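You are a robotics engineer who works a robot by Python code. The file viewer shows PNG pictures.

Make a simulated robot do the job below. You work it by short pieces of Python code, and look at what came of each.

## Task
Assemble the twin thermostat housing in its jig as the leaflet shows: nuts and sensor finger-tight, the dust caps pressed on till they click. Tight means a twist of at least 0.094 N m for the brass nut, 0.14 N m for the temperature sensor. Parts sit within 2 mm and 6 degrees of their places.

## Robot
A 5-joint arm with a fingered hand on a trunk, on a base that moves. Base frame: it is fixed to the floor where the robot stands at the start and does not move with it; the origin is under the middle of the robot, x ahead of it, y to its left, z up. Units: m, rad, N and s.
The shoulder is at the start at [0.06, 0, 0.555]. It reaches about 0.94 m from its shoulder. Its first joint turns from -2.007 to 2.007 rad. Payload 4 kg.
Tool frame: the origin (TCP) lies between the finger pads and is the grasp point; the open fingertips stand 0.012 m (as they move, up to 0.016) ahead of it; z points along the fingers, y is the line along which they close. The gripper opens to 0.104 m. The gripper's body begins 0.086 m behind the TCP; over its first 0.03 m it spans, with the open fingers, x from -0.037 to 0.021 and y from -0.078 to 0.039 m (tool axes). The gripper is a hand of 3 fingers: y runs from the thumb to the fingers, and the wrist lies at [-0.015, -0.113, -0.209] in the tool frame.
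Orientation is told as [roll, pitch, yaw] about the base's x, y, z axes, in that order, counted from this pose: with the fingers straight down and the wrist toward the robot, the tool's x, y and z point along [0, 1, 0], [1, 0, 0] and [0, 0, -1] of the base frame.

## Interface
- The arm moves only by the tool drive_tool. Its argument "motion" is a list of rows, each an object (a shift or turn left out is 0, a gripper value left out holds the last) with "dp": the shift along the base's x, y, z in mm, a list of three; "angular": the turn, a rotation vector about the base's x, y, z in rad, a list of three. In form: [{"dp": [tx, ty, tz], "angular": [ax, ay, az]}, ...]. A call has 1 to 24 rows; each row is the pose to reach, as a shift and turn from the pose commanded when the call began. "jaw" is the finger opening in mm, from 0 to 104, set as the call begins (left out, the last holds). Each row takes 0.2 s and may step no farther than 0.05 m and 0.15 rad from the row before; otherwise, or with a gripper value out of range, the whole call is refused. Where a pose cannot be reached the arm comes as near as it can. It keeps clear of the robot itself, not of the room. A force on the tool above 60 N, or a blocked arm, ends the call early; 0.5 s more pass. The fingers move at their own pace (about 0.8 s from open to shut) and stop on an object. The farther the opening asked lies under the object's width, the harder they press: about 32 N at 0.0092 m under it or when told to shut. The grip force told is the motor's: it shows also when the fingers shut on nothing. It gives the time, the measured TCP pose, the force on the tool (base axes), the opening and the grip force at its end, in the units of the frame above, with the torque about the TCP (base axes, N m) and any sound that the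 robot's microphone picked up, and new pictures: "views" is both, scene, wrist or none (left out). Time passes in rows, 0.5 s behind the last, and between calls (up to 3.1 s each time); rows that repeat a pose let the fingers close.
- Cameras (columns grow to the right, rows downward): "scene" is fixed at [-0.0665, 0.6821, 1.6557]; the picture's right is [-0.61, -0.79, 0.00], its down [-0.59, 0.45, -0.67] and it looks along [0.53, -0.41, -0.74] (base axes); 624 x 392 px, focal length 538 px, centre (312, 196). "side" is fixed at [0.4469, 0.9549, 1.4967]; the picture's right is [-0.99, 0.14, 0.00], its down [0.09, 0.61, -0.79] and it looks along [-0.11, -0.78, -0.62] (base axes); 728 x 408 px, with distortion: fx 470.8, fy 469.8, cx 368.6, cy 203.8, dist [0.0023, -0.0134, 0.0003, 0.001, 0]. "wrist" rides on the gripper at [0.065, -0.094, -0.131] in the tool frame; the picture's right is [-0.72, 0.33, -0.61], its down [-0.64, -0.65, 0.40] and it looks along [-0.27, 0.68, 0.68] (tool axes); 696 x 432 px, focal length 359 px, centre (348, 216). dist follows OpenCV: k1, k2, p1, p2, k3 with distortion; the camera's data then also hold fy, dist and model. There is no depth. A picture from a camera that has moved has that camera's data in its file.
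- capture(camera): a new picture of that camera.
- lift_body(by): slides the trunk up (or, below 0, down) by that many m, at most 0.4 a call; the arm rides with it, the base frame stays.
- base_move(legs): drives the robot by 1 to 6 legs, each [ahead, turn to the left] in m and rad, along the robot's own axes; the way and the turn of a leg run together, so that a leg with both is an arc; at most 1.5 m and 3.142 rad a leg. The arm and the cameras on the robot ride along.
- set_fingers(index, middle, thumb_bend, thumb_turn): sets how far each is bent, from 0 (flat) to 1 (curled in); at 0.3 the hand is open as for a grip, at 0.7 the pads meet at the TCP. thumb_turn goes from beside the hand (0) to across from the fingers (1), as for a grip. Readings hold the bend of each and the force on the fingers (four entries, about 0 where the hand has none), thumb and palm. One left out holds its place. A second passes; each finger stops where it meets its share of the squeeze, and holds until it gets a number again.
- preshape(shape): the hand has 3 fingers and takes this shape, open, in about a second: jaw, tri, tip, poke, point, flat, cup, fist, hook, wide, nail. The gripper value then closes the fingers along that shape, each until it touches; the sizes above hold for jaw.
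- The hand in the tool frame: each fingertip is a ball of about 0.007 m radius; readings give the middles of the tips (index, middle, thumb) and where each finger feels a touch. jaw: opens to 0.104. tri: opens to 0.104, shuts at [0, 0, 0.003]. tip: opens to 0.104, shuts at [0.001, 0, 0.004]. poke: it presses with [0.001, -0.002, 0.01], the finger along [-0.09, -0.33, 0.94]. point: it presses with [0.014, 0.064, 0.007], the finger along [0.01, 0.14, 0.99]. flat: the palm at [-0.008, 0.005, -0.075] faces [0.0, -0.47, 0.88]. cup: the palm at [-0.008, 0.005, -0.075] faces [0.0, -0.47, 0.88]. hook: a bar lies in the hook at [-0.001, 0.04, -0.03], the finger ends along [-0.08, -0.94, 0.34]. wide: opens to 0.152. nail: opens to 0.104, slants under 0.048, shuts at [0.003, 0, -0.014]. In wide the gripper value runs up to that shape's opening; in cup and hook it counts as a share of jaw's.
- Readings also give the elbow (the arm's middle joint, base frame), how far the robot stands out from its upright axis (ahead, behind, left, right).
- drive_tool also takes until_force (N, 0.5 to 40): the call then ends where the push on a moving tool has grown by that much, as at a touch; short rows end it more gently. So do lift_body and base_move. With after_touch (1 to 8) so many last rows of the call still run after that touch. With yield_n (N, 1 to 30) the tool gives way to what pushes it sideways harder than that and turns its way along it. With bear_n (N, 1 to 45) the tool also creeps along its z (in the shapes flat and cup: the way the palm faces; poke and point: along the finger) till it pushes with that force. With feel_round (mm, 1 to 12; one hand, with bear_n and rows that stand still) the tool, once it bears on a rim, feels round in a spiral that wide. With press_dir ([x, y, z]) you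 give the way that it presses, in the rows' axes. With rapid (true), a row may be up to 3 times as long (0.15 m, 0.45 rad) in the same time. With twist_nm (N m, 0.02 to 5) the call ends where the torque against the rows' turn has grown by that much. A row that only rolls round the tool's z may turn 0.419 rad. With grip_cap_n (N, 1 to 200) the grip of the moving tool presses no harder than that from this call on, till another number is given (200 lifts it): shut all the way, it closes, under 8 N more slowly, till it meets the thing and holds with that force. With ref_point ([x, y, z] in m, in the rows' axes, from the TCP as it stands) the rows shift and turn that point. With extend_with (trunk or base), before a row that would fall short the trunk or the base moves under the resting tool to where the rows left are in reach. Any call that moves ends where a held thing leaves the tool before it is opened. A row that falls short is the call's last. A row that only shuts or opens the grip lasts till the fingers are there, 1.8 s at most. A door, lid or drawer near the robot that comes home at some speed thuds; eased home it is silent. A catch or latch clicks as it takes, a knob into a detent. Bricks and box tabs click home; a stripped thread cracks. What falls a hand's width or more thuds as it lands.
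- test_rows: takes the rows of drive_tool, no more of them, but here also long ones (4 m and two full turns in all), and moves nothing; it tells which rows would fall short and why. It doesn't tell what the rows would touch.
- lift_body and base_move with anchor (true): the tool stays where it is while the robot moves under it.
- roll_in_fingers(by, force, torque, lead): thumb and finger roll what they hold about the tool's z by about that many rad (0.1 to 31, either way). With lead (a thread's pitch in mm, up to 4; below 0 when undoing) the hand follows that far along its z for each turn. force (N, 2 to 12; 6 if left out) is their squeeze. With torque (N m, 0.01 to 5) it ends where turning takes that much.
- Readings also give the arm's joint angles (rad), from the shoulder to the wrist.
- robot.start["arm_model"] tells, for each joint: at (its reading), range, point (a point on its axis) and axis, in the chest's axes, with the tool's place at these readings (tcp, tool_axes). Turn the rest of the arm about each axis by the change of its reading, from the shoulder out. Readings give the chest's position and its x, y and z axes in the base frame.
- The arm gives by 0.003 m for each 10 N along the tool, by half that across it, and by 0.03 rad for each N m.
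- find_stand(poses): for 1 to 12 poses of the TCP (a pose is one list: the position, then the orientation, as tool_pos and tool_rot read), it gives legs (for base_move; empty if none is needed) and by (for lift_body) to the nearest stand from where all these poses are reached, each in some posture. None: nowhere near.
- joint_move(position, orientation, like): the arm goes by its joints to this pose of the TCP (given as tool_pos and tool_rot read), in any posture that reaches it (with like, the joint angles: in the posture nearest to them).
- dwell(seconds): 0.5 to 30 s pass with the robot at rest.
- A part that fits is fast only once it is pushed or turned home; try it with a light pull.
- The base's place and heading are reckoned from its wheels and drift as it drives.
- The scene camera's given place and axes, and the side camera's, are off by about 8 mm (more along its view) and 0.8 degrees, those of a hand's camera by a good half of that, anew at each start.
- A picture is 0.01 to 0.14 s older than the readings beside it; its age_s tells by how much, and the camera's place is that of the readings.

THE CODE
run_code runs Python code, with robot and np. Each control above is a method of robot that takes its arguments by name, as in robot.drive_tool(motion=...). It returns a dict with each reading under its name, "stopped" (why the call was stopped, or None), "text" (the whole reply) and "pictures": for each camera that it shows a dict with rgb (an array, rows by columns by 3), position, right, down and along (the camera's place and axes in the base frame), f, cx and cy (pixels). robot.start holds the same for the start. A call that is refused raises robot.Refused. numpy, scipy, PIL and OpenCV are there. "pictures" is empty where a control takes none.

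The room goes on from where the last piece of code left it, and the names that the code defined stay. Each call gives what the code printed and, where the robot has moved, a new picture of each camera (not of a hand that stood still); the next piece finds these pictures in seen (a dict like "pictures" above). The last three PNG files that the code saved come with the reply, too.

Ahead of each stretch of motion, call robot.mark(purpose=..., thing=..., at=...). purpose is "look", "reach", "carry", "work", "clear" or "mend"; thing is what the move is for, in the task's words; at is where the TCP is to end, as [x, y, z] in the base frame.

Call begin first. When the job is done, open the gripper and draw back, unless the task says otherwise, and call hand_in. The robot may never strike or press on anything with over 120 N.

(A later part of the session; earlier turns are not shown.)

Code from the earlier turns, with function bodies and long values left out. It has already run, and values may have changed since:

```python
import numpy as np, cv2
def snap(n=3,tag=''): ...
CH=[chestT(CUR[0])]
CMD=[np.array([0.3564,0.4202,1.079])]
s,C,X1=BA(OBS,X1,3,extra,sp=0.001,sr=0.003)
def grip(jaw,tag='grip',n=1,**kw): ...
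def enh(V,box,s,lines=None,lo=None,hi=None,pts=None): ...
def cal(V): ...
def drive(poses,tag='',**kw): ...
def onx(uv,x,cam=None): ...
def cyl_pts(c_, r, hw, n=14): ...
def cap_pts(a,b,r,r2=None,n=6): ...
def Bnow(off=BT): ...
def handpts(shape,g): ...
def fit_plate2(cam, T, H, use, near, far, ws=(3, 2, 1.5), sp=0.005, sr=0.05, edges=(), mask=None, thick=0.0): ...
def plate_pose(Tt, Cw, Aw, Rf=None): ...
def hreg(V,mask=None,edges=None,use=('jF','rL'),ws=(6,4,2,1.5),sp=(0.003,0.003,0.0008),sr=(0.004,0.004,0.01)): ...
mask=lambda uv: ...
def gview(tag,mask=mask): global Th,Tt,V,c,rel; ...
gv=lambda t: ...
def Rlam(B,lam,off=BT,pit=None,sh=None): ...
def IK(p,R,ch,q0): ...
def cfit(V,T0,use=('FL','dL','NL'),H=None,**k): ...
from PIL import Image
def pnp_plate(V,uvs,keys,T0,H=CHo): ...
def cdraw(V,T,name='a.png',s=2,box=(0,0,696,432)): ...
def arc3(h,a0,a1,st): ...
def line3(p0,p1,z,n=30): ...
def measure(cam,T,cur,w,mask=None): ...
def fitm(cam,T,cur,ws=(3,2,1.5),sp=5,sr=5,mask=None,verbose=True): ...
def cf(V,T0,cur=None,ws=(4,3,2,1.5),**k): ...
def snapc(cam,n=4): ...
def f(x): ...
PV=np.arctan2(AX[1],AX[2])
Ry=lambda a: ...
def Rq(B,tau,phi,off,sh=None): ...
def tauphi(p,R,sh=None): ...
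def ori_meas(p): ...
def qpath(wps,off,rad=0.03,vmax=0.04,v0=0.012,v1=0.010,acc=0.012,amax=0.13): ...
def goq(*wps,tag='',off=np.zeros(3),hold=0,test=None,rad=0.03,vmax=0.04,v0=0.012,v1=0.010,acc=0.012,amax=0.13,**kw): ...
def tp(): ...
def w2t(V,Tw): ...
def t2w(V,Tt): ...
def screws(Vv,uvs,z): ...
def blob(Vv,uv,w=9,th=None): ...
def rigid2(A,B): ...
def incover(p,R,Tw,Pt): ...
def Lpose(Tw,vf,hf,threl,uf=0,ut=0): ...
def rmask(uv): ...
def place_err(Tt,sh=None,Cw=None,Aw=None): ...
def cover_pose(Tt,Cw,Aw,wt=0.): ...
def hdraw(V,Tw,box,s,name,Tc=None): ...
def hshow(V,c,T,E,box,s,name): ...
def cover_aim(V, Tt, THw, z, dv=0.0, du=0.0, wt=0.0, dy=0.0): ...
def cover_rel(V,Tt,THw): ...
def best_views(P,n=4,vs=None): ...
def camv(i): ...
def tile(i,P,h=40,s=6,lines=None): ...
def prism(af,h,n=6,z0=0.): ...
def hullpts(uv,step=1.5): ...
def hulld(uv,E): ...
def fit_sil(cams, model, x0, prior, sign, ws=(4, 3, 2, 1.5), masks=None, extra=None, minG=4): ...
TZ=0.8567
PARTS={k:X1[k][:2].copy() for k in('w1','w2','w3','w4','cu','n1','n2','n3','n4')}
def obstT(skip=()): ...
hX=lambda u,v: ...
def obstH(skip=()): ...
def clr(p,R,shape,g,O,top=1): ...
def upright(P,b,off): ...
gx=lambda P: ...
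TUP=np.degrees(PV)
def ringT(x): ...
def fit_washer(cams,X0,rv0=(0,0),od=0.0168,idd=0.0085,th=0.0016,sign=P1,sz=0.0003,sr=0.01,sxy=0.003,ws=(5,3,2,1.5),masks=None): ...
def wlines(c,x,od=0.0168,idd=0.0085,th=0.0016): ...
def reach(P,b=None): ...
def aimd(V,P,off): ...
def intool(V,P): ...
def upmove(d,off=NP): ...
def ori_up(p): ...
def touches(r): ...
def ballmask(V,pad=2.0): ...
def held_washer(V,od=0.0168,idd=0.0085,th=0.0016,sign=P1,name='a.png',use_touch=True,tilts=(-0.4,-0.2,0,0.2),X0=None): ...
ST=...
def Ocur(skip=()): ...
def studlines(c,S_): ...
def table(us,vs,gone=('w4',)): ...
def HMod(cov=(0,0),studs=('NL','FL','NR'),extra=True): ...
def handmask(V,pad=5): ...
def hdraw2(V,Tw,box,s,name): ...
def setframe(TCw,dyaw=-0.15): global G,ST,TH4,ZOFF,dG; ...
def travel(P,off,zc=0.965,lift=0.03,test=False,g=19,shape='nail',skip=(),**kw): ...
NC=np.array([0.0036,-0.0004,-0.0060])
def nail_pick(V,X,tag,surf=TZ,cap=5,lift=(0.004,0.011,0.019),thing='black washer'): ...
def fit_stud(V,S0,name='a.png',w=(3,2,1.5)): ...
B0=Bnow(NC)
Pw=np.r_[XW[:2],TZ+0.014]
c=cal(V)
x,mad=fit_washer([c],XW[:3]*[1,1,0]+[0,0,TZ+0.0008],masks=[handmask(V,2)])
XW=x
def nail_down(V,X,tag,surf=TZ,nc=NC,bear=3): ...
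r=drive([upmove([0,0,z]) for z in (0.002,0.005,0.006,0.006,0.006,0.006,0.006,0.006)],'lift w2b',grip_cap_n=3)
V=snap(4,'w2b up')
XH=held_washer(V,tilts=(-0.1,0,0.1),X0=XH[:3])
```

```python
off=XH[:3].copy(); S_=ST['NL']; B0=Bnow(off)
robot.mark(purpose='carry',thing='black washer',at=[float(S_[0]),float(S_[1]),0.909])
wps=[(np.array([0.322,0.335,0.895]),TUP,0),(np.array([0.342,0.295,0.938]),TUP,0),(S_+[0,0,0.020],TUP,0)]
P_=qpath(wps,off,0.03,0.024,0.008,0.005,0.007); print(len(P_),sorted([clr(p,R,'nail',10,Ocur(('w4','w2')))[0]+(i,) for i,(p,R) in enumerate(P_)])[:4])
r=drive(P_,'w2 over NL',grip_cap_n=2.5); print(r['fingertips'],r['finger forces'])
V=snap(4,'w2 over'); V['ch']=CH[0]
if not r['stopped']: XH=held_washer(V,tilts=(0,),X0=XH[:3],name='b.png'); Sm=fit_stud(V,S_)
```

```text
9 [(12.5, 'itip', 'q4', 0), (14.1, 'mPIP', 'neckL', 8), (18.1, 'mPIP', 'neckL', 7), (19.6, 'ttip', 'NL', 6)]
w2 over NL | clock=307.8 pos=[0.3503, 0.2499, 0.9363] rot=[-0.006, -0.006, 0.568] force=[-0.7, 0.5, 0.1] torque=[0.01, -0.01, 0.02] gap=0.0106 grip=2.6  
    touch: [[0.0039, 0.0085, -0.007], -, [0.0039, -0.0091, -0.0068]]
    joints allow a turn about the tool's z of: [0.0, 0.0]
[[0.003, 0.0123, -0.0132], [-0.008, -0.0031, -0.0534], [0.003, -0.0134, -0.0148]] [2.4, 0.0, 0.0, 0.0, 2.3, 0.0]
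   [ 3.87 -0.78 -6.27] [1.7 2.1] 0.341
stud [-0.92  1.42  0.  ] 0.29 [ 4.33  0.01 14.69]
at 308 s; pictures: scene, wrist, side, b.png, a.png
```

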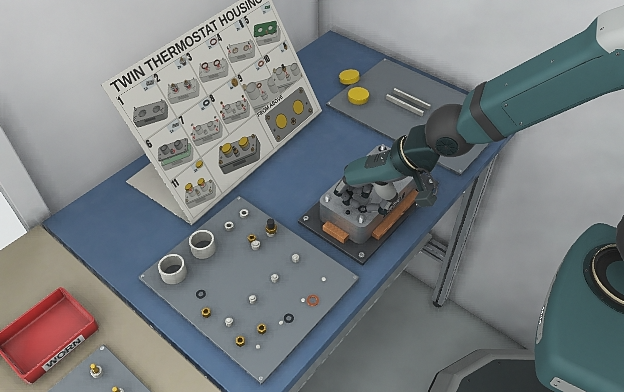

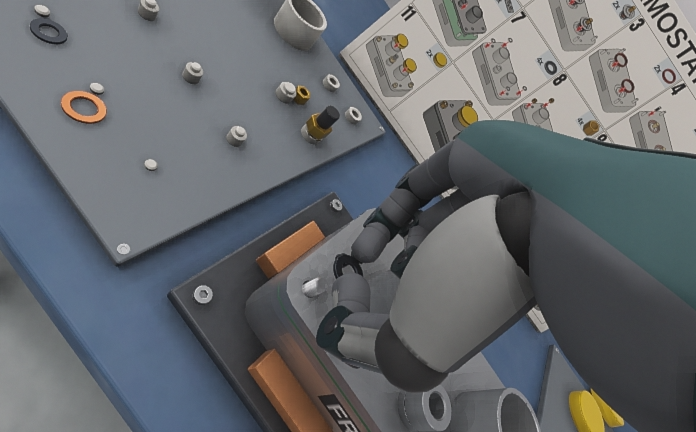

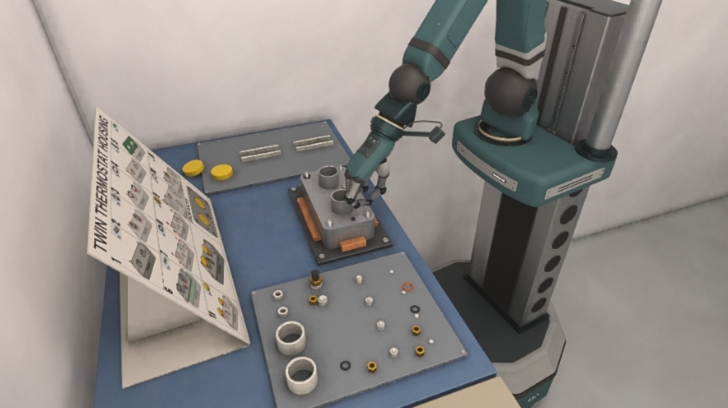

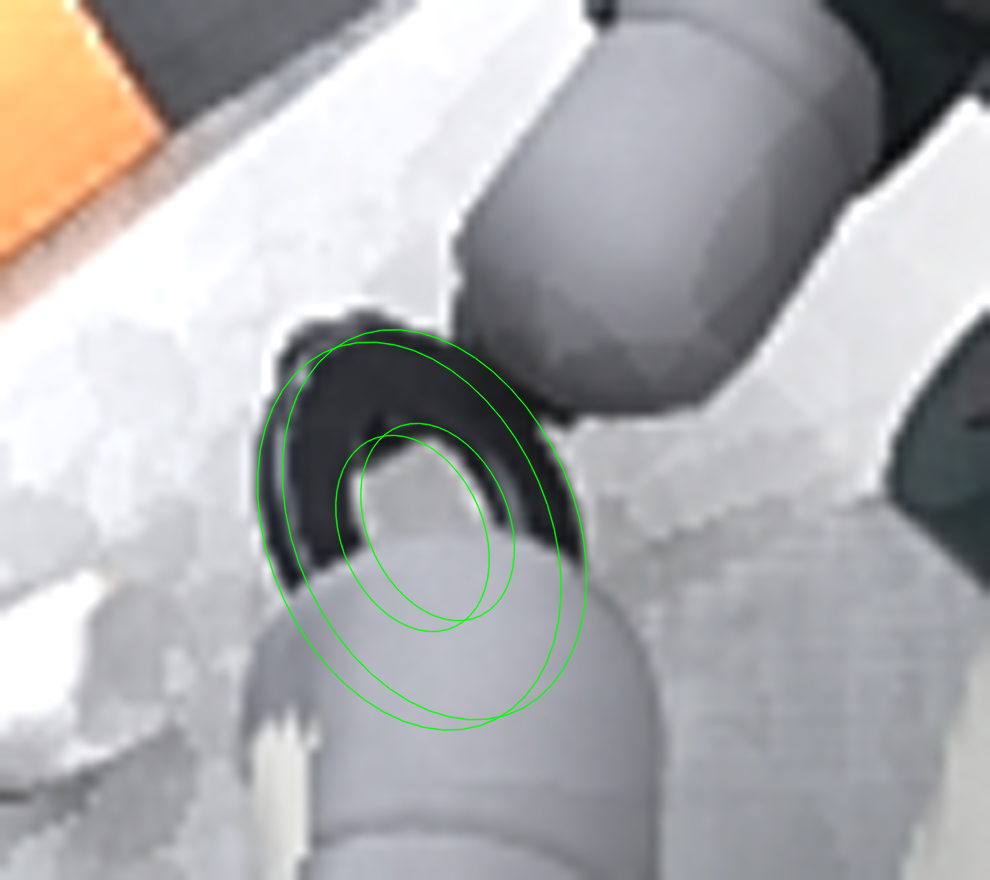

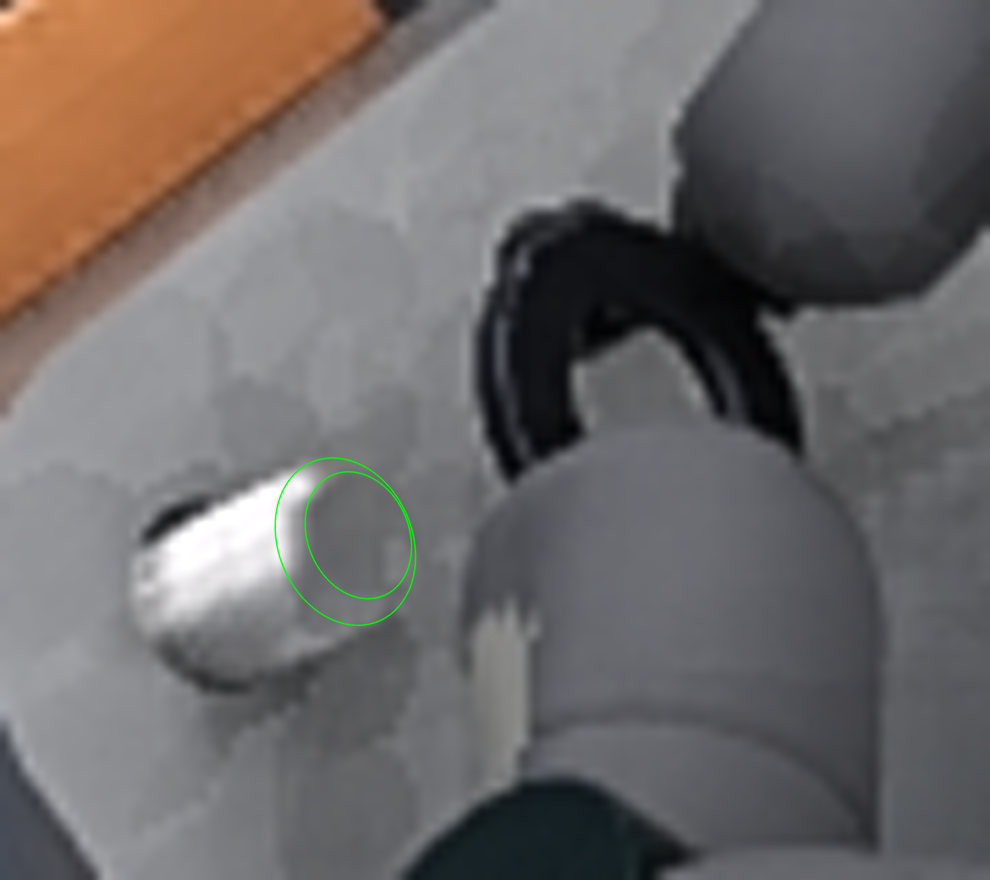

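```python
def washer_on(V,Sm,off,tag,depth=0.0052):
    Bt=aimd(V,Sm,off); print(((Bt-Bnow(off))*1e3).round(2))
    poses=[Rq(Bt+[0,0,z],PV,0,off) for z in (0.013,0.006,0.002,0.0,-0.002,-0.004,-depth)]
    r=drive(poses,tag+' on stud',until_force=2.5); print(r['fingertips'],r['finger forces'])
    V=snap(4,tag+' on'); V['ch']=CH[0]; c=cal(V); print(intool(V,Sm))
    Image.fromarray(enh(V,(300,225,400,315),10,lo=10,hi=200,lines=studlines(c,Sm)[:1])).save('a.png'); return V
SM={'FR':ST['FR']+[0.0004,0,0],'NL':Sm}
V=washer_on(V,Sm,np.array([0.0037,-0.0007,-0.0064]),'w2')
```

```text
[  0.4    0.87 -21.09]
w2 on stud | clock=309.7 pos=[0.351, 0.2487, 0.91] rot=[-0.005, -0.002, 0.566] force=[0.7, -0.3, -0.8] torque=[0.02, 0.0, 0.02] gap=0.0106 grip=2.4  
    touch: [[0.0047, 0.0076, -0.0069], -, [0.0035, -0.0085, -0.007]]
    joints allow a turn about the tool's z of: [0.0, 0.0]
[[0.003, 0.0123, -0.0132], [-0.008, -0.0031, -0.0534], [0.003, -0.0134, -0.0148]] [2.3, 0.1, 0.0, 0.0, 2.3, 0.0]
[  4.45  -0.76 -12.19]
at 310 s; pictures: scene, wrist, side, a.png
```

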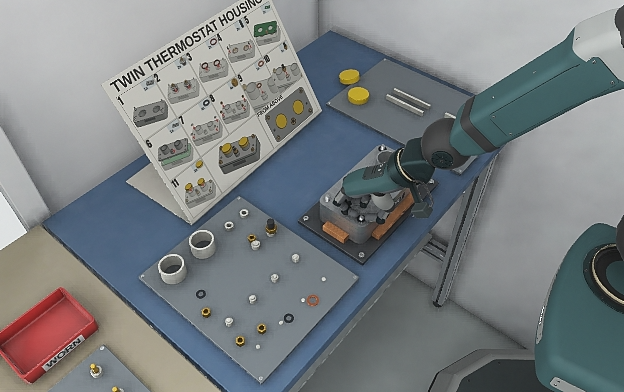

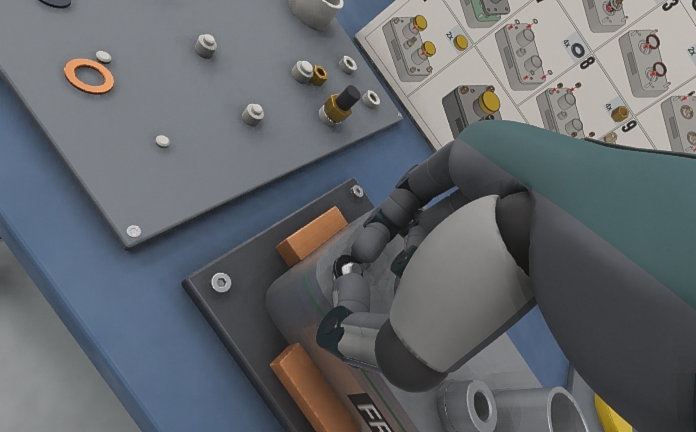

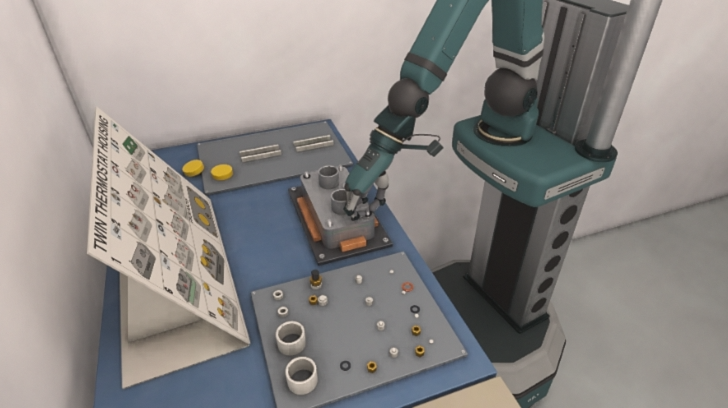

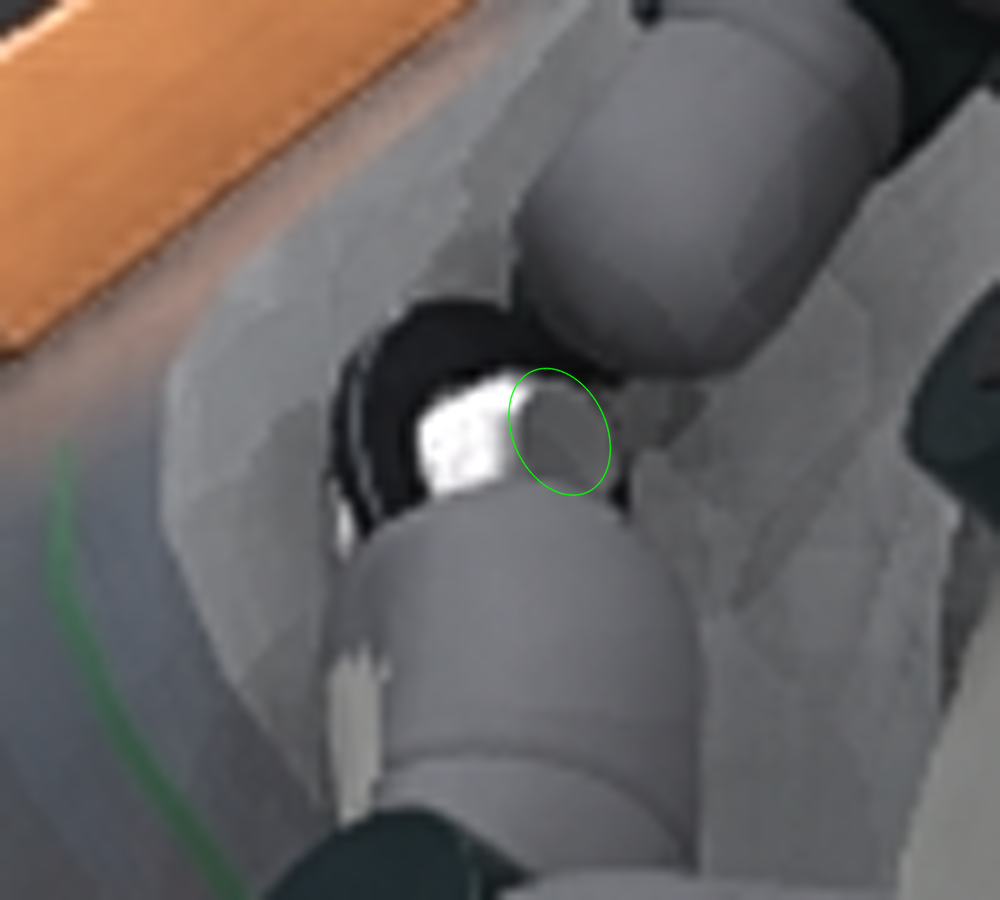

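```python
robot.mark(purpose='clear',thing='black washer',at=[float(x) for x in CMD[0]])
r=grip(18,'release',n=1,grip_cap_n=20)
V=snap(2,'w2 released'); V['ch']=CH[0]
Image.fromarray(enh(V,(290,225,400,320),9,lo=10,hi=200)).save('a.png')
PARTS['w2']=np.array([0.,0.01]); offw=np.array([0.0037,-0.0007,-0.0068])
for lam in(0,-5,-8,-11,-14):
    for pit in(0,4,8):
        p,R=Rlam(ST['FL']-[0,0,0.003],np.radians(lam),offw,np.radians(pit)); print(lam,pit,round(np.degrees(np.arctan2(R[1,1],R[0,1])),1),clr(p,R,'nail',11,Ocur(('FL',)),1),clr(p,R,'nail',17,Ocur(('FL',)),1))
# thumb knuckle position check from the picture
for t in('w2 on','w2 released'):
    Vv=gv(t); print(t,Vv['r']['fingertips'][2])
print((onx((331,337),0.0125)*1e3).round(1),(onx((331,337),0.0115)*1e3).round(1),(onx((331,337),0.0135)*1e3).round(1))
Image.fromarray(enh(gv('w2 on'),(300,270,420,380),8,lo=10,hi=130)).save('b.png')
```

```text
release | clock=310.8 pos=[0.3511, 0.2488, 0.9101] rot=[-0.005, -0.004, 0.566] force=[0.2, -0.5, -0.6] torque=[0.0, -0.02, -0.02] gap=0.0171 grip=0.0  
    mean force: [0.01, -0.14, 0.09]
    joints allow a turn about the tool's z of: [0.0, 0.0]
   tips [[0.0013, 0.0156, -0.0121], [-0.0086, -0.0044, -0.0482], [0.003, -0.0167, -0.0149]] ff [0.0, 0.0, 0.1, 0.0, 0.0, 0.0]
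0 0 29.2 [(-1.7, 'tIP', 'neckL')] [(-2.6, 'tIP', 'neckL')]
0 4 29.2 [(-1.2, 'tIP', 'neckL')] [(-2.1, 'tIP', 'neckL')]
0 8 29.2 [(-0.3, 'tIP', 'neckL')] [(-1.6, 'tIP', 'neckL')]
-5 0 22.1 [(1.2, 'tIP', 'neckL')] [(0.8, 'tIP', 'neckL')]
-5 4 21.4 [(2.1, 'tIP', 'neckL')] [(1.7, 'tIP', 'neckL')]
-5 8 20.5 [(3.0, 'tIP', 'neckL')] [(2.5, 'tIP', 'neckL')]
-8 0 18.0 [(2.9, 'tIP', 'neckL')] [(2.6, 'tIP', 'neckL')]
-8 4 16.9 [(3.8, 'tIP', 'neckL')] [(3.7, 'tIP', 'neckL')]
-8 8 15.5 [(5.3, 'tIP', 'neckL')] [(5.3, 'tIP', 'neckL')]
-11 0 14.0 [(4.1, 'tIP', 'neckL')] [(4.1, 'tIP', 'neckL')]
-11 4 12.6 [(5.7, 'tIP', 'neckL')] [(5.7, 'tIP', 'neckL')]
-11 8 10.7 [(7.2, 'tIP', 'neckL')] [(7.5, 'tIP', 'neckL')]
-14 0 10.2 [(5.2, 'tIP', 'neckL')] [(5.1, 'tIP', 'neckL')]
-14 4 8.5 [(6.7, 'tIP', 'neckL')] [(7.0, 'tIP', 'neckL')]
-14 8 6.3 [(8.9, 'tIP', 'neckL')] [(9.2, 'tprox', 'neckL')]
w2 on [0.003, -0.0134, -0.0148]
w2 released [0.003, -0.0167, -0.0149]
[ 12.5 -44.4 -29.7] [ 11.5 -43.4 -27.9] [ 13.5 -45.4 -31.6]
at 311 s; pictures: scene, wrist, side, a.png, b.png
```

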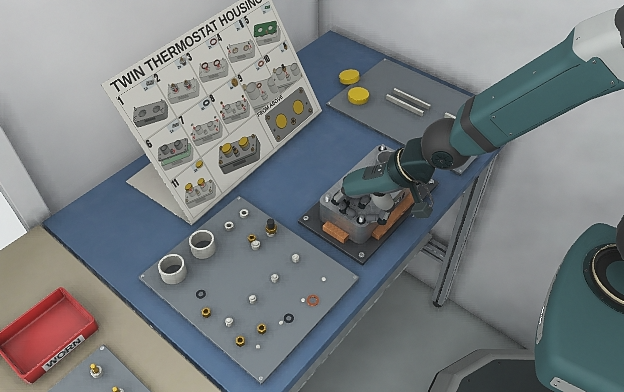

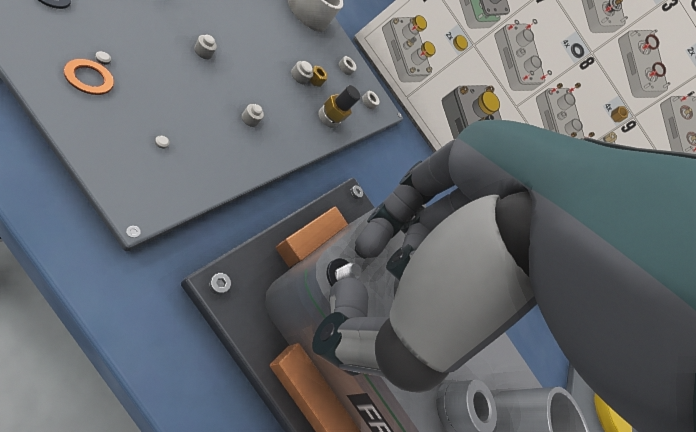

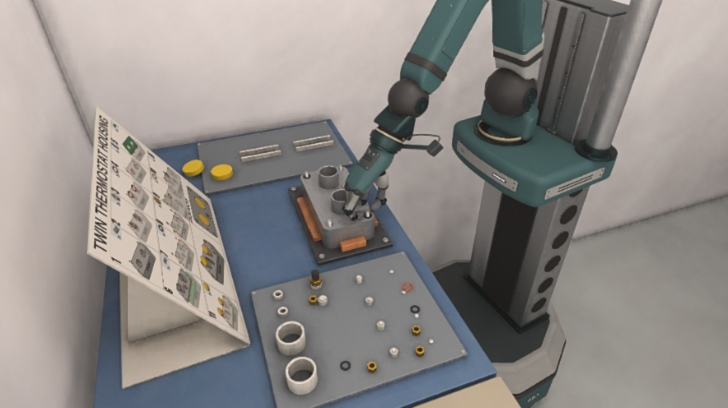

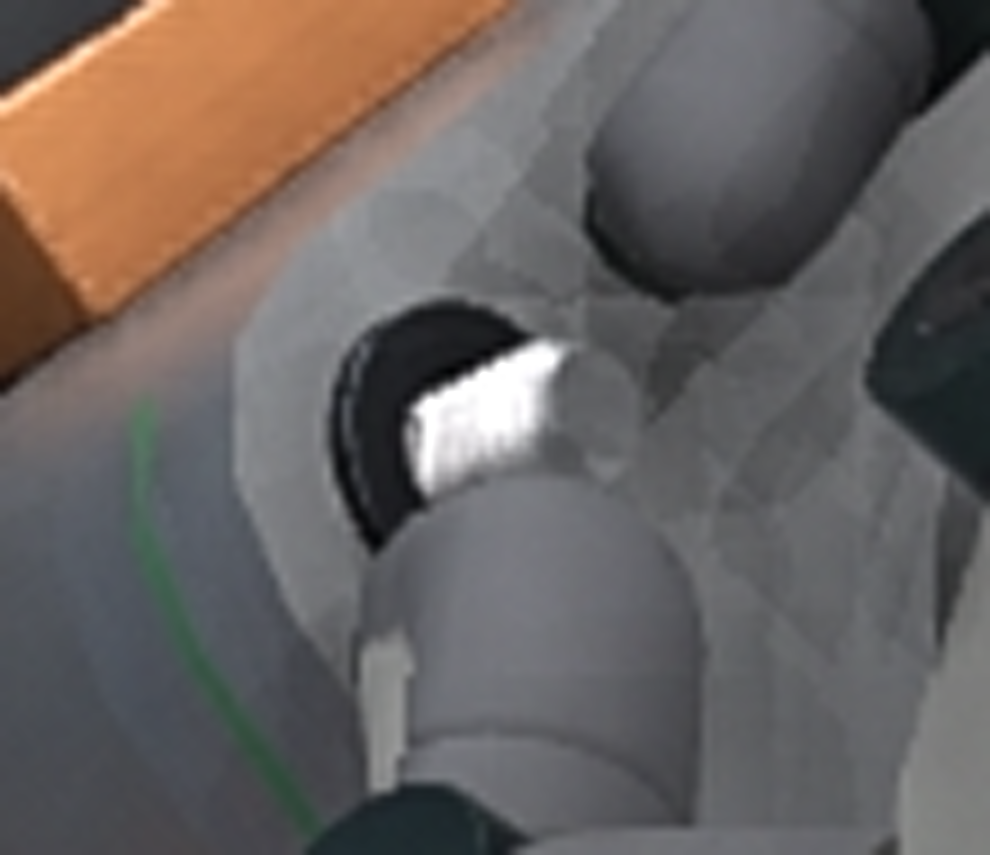

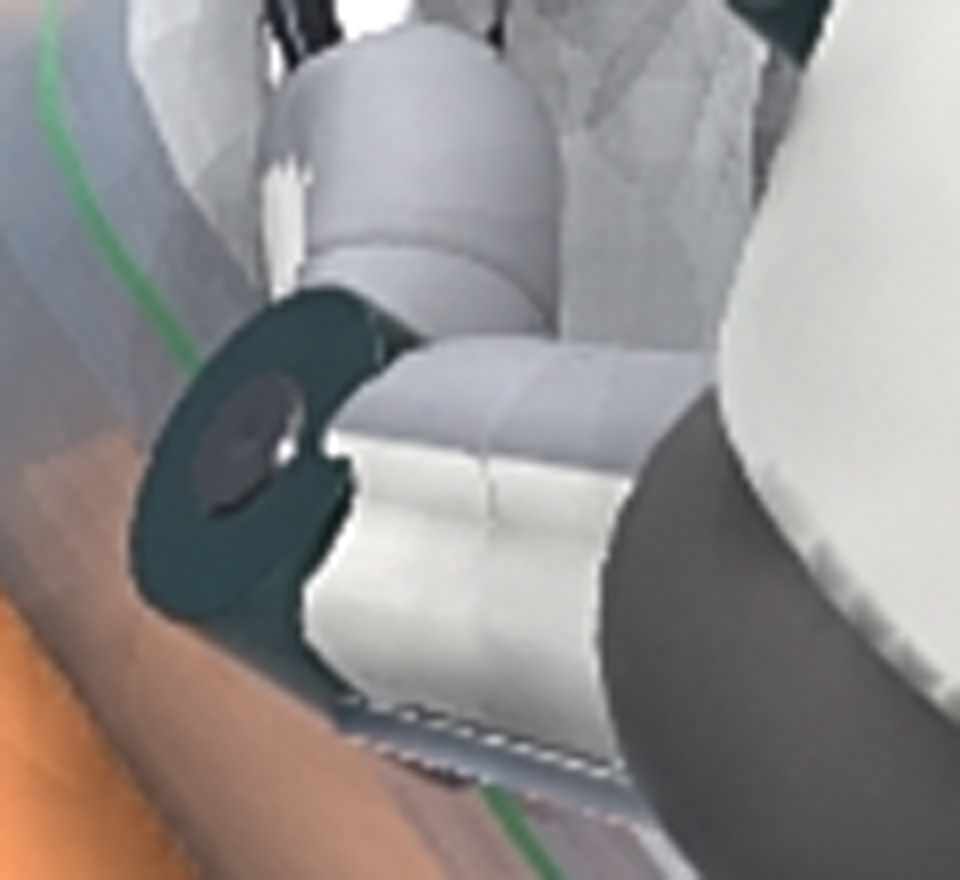

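```python
_hp2=handpts
def handpts(shape,g):
    H=_hp2(shape,g)
    if shape=='nail' and g<30:
        h=g/2+7.5; tt=np.array([3,-h,-15.]); tI=np.array([-0.5,-h-25.5,-21.]); tM=np.array([0,-h-20,-55.])
        H['ttip']=cap_pts(tt,tI,8.0)*1e-3; H['tIP']=cyl_pts(tI,9.3,9.5)*1e-3; H['tprox']=cap_pts(tI,tM,9,11)*1e-3
    return H
W3=np.r_[gx(X1['w3'])[:2]+[0.0,0.001],TZ]
robot.mark(purpose='reach',thing='black washer',at=[float(W3[0]),float(W3[1]),0.852])
r=travel(W3+[0,0,0.015],NC,zc=0.938,lift=0.035,tag='hover w3',skip=('w4','w2','w3'),g=18)
V=snap(4,'w3 hover'); V['ch']=CH[0]; c=cal(V)
x,mad=fit_washer([c],np.r_[W3[:2],TZ+0.0008],masks=[handmask(V,2)]); print(x.round(4),mad,intool(V,x[:3]),r['fingertips'],intool(V,gx(X1['q2'])+x[:3]-gx(X1['w3']))); XW=x
Image.fromarray(enh(V,(280,210,420,330),7,lines=wlines(c,x),lo=10,hi=190)).save('a.png')
```

```text
9 clear [(10.6, 'ttip', 'NL', 0), (14.2, 'itip', 'q2', 8), (24.8, 'ttip', 'NL', 1)]
hover w3 | clock=313.2 pos=[0.2944, 0.4484, 0.865] rot=[-0.004, -0.002, 0.949] force=[-0.4, -0.4, -0.1] torque=[0.0, 0.0, -0.02] gap=0.0172 grip=0.2  
    joints allow a turn about the tool's z of: [0.0, 0.0]
[ 0.2919  0.4519  0.8574 -0.0062  0.0033] 0.10768054067979449 [3.54 0.62 8.07] [[0.0013, 0.0156, -0.0121], [-0.0093, -0.004, -0.0472], [0.0021, -0.018, -0.0155]] [11.75 12.78  7.25]
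at 313 s; pictures: scene, wrist, side, a.png
```

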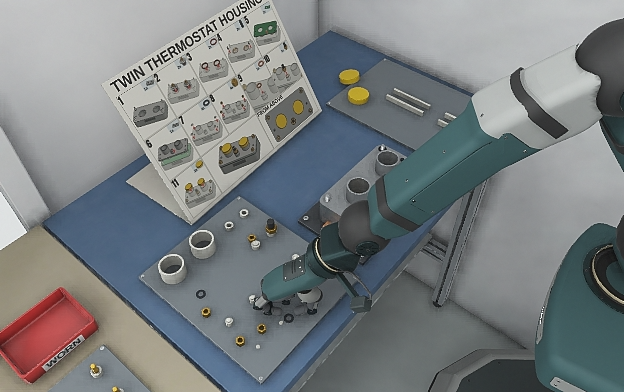

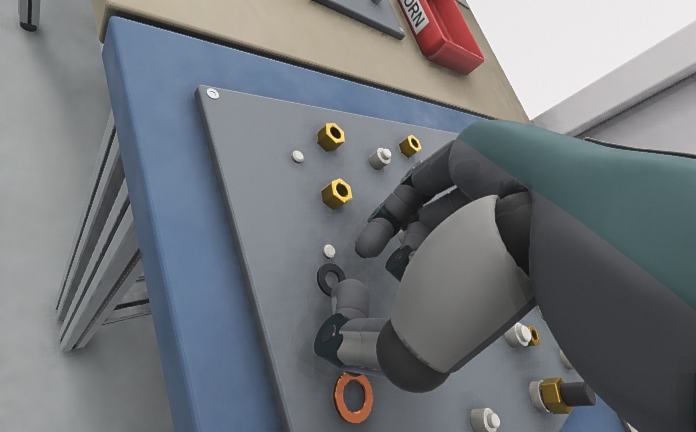

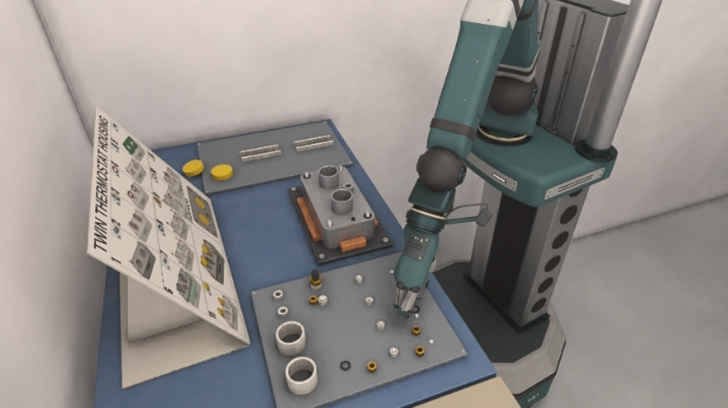

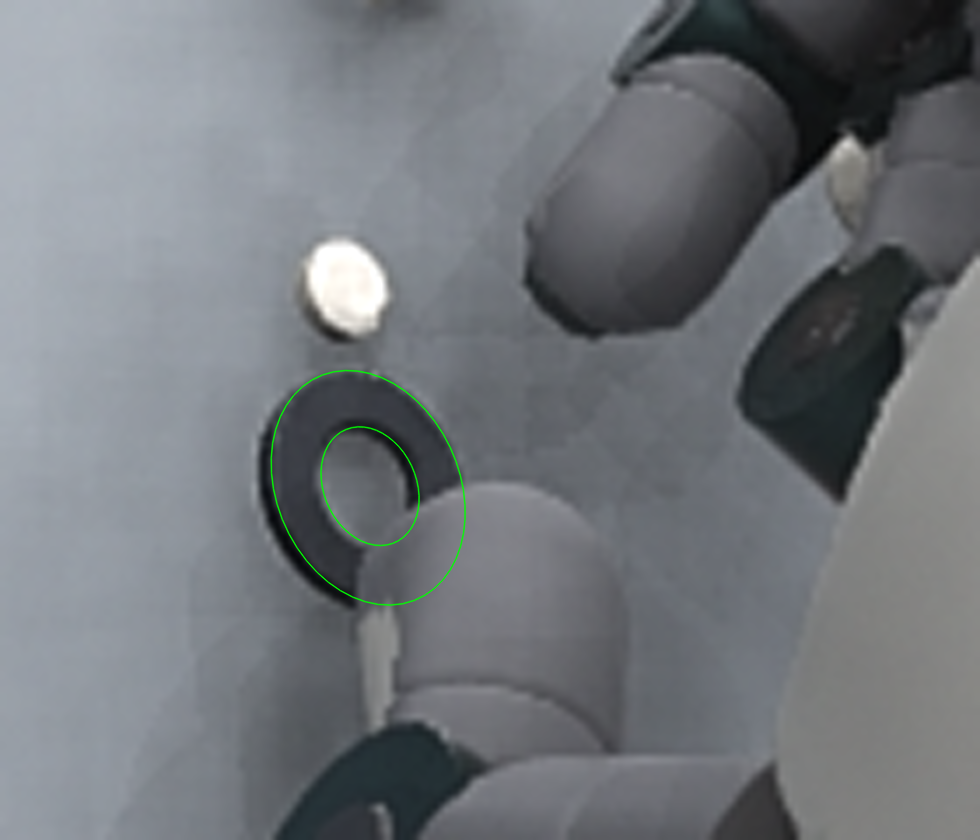

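```python
def nail_take(V,X,tag,nc=NC,thing='black washer',surf=TZ,**k):
    if not nail_down(V,X,tag,nc=nc,bear=3.5,surf=surf): print('no stand'); return V,None
    r=grip(0,'pinch '+tag,n=4,grip_cap_n=5,bear_n=4)
    robot.mark(purpose='carry',thing=thing,at=[float(x) for x in CMD[0]+[0,0,0.006]])
    r=drive([upmove([0,0,z]) for z in (0.002,0.005,0.007,0.007,0.007)],'lift '+tag,grip_cap_n=2.7); print(r['fingertips'],r['finger forces'])
    V=snap(4,tag+' up'); V['ch']=CH[0]
    if r['stopped'] or not touches(r): Image.fromarray(enh(V,(280,210,420,330),7,lo=10,hi=190)).save('a.png'); return V,None
    return V,held_washer(V,tilts=(-0.1,0,0.1),X0=np.array([0.004,-0.0008,-0.0068]),**k)
V,XH=nail_take(V,XW,'w3',nc=np.array([0.0041,-0.0006,-0.006]))
```

```text
shift [  1.2   0.6 -13.6]
press w3 | clock=314.5 pos=[0.2952, 0.4512, 0.8514] rot=[-0.003, -0.005, 0.947] force=[1.6, 0.0, 3.5] torque=[0.02, 0.03, 0.01] gap=0.0182 grip=0.2  
    mean force: [1.3, -0.13, 4.88]
    touch: [[0.0058, 0.0144, -0.0071], -, [0.0021, -0.016, -0.007]]
    joints allow a turn about the tool's z of: [0.0, 0.0]
[[0.0029, 0.0164, -0.0139], [-0.0093, -0.004, -0.0472], [0.0021, -0.018, -0.0155]] [3.7, 0.0, 0.0, 0.0, 0.7, 0.0]
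pinch w3 | clock=315.8 pos=[0.2946, 0.4513, 0.8513] rot=[-0.003, -0.003, 0.947] force=[-0.1, 1.1, 2.5] torque=[0.07, -0.04, -0.01] gap=0.011 grip=5.7  
    mean force: [0.8, 0.68, 3.95]
    touch: [[0.0047, 0.0111, -0.0069], -, [-0.0001, -0.009, -0.0078]]
    joints allow a turn about the tool's z of: [0.0, 0.0]
   tips [[0.0027, 0.0115, -0.0139], [-0.0078, -0.0036, -0.0528], [0.003, -0.0141, -0.0147]] ff [7.4, 0.0, 0.0, 0.0, 4.1, 0.1]
lift w3 | clock=317.1 pos=[0.2955, 0.4518, 0.8564] rot=[-0.002, 0.0, 0.949] force=[-0.7, -0.6, -0.6] torque=[-0.06, 0.02, 0.01] gap=0.0111 grip=2.4  
    mean force: [-0.14, 0.35, -0.1]
    touch: [[0.0013, 0.0075, -0.0075], -, [0.0013, -0.0091, -0.0079]]
    joints allow a turn about the tool's z of: [0.0, 0.0]
[[0.0027, 0.0115, -0.0139], [-0.0091, -0.0042, -0.054], [0.003, -0.0141, -0.0147]] [2.5, 0.0, 0.0, 0.2, 2.6, 0.0]
   [ 4.67 -0.41 -6.72] [ 0.8 -1.2] 0.174
   [ 4.69 -0.43 -6.74] [ 0.8 -1.1] 0.175
   [ 4.68 -0.42 -6.73] [ 0.7 -1.1] 0.176
at 317 s; pictures: scene, wrist, side, a.png
```

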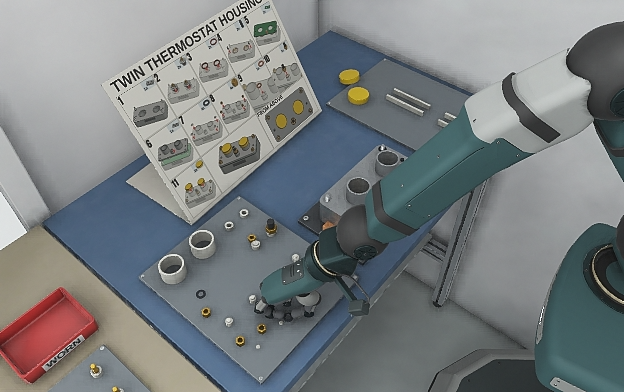

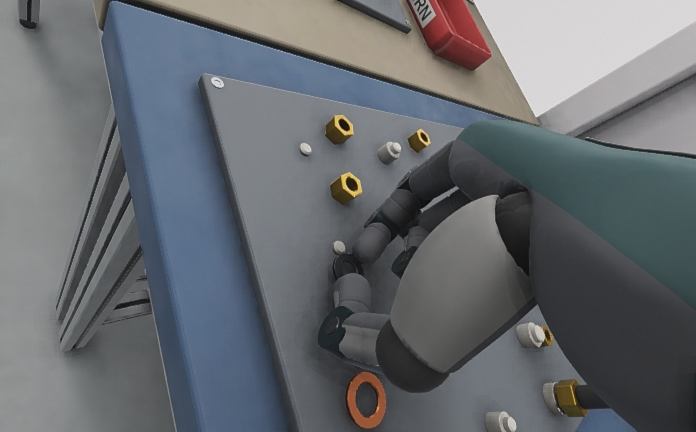

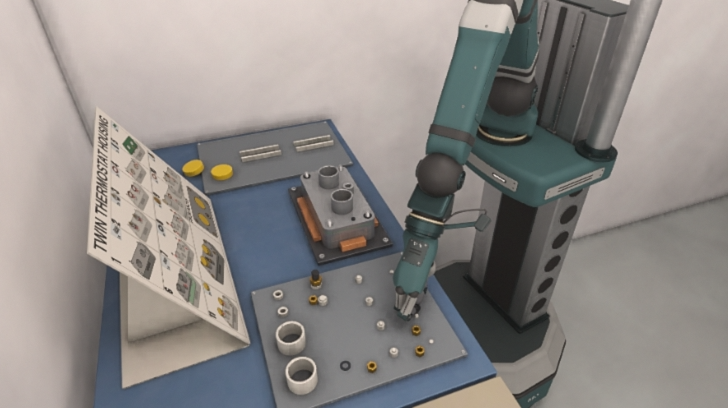

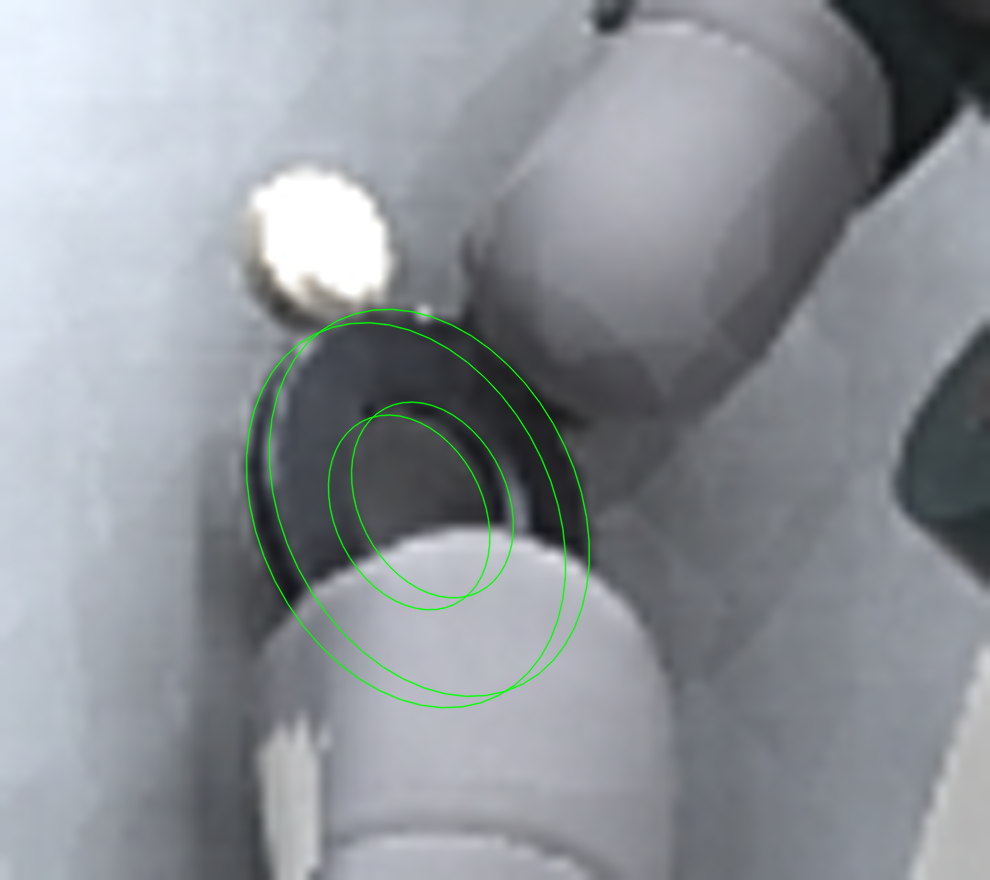

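```python
PARTS['w3']=np.array([0.,0.02])
off=XH[:3].copy(); S_=ST['NR']; B0=Bnow(off)
robot.mark(purpose='carry',thing='black washer',at=[float(S_[0]),float(S_[1]),0.909])
wps=[(np.array([0.302,0.435,0.893]),TUP,0),(np.array([0.345,0.30,0.947]),TUP,0),(np.array([0.372,0.16,0.951]),TUP,0),(S_+[0,0,0.021],TUP,0)]
P_=qpath(wps,off,0.03,0.034,0.008,0.005,0.008); print(len(P_),sorted([clr(p,R,'nail',10,Ocur(('w4','w2','w3')))[0]+(i,) for i,(p,R) in enumerate(P_)])[:4])
r=drive(P_,'w3 over NR',grip_cap_n=2.5); print(r['fingertips'],r['finger forces'])
V=snap(4,'w3 over'); V['ch']=CH[0]
if not r['stopped']: XH=held_washer(V,tilts=(0,),X0=XH[:3],name='b.png'); Sm=fit_stud(V,S_)
```

```text
17 [(6.8, 'itip', 'neckR', 13), (9.8, 'itip', 'neckL', 9), (10.4, 'itip', 'neckL', 10), (10.8, 'itip', 'neckR', 14)]
w3 over NR | clock=321.0 pos=[0.3901, 0.0754, 0.9355] rot=[-0.003, 0.0, 0.14] force=[-0.1, -0.8, -0.1] torque=[0.04, 0.01, 0.01] gap=0.0111 grip=2.4  
    touch: [[0.0023, 0.0062, -0.0077], -, [0.0013, -0.0093, -0.0082]]
    joints allow a turn about the tool's z of: [0.0, 0.0]
[[0.0027, 0.0115, -0.0139], [-0.0093, -0.0037, -0.0524], [0.003, -0.0141, -0.0147]] [2.2, 0.0, 0.0, 0.0, 2.3, 0.1]
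   [ 4.68 -0.3  -6.65] [-0.3 -1.7] 0.139
stud [-0.75  0.28  0.  ] 0.27 [ 5.31 -0.82 13.51]
at 321 s; pictures: scene, wrist, side, b.png, a.png
```

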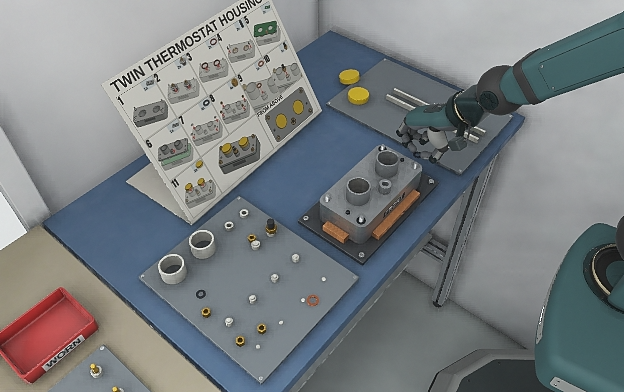

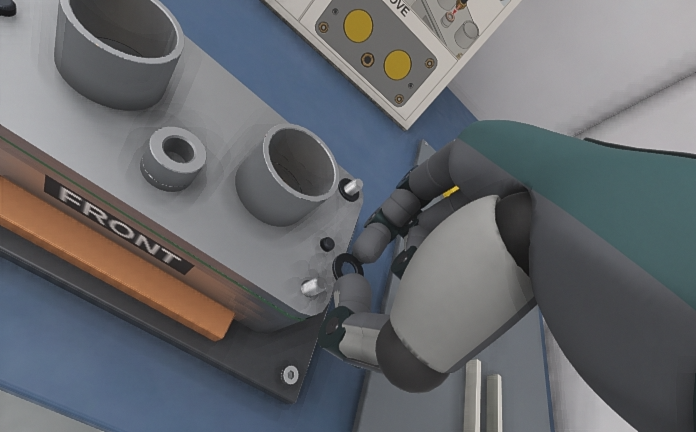

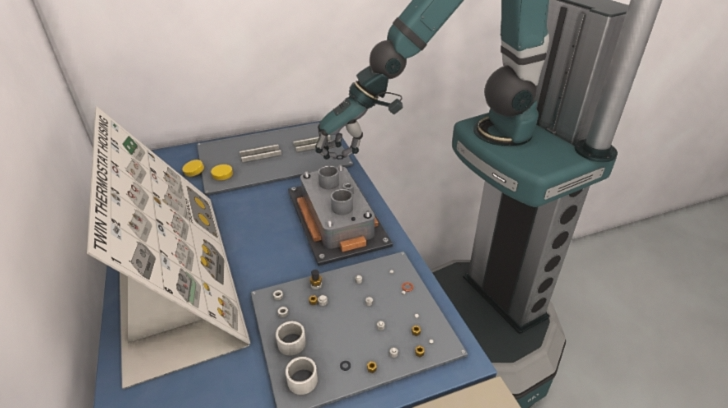

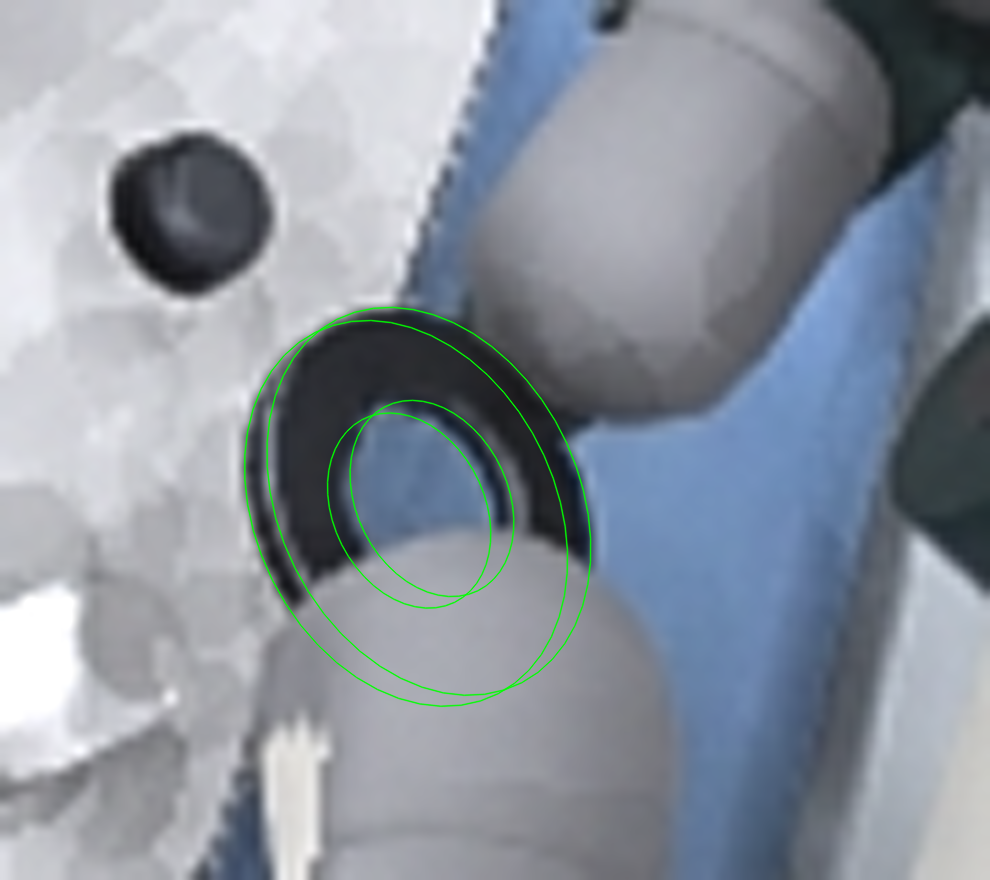

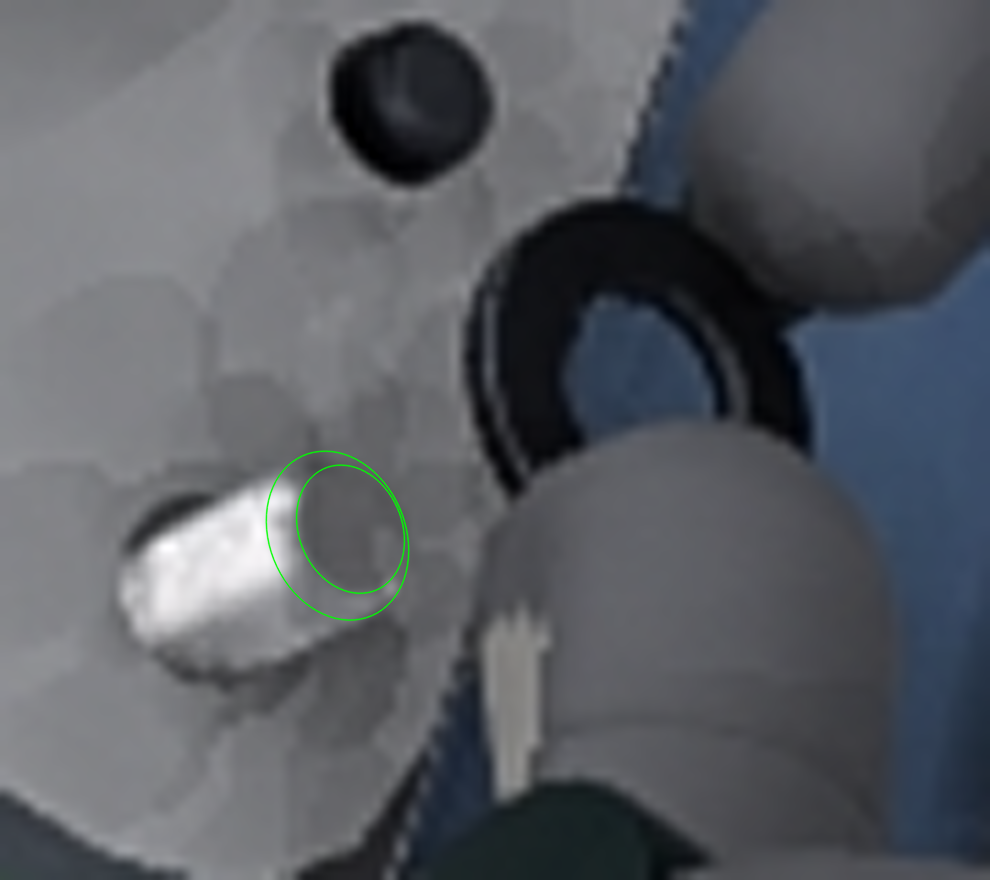

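```python
SM['NR']=Sm
V=washer_on(V,Sm,np.array([0.0049,-0.0007,-0.0071]),'w3')
```

```text
[ -0.18   0.33 -20.61]
w3 on stud | clock=323.0 pos=[0.3921, 0.0761, 0.9099] rot=[-0.003, 0.0, 0.14] force=[0.5, 0.3, -0.3] torque=[-0.01, 0.01, -0.01] gap=0.0111 grip=2.2  
    touch: [[0.0023, 0.0079, -0.0077], -, [0.001, -0.0081, -0.0079]]
    joints allow a turn about the tool's z of: [0.0, 0.0]
[[0.0027, 0.0115, -0.0139], [-0.0093, -0.0037, -0.0524], [0.003, -0.0141, -0.0147]] [2.4, 0.1, 0.1, 0.0, 2.4, 0.1]
[  5.12  -2.35 -10.96]
at 323 s; pictures: scene, wrist, side, a.png
```

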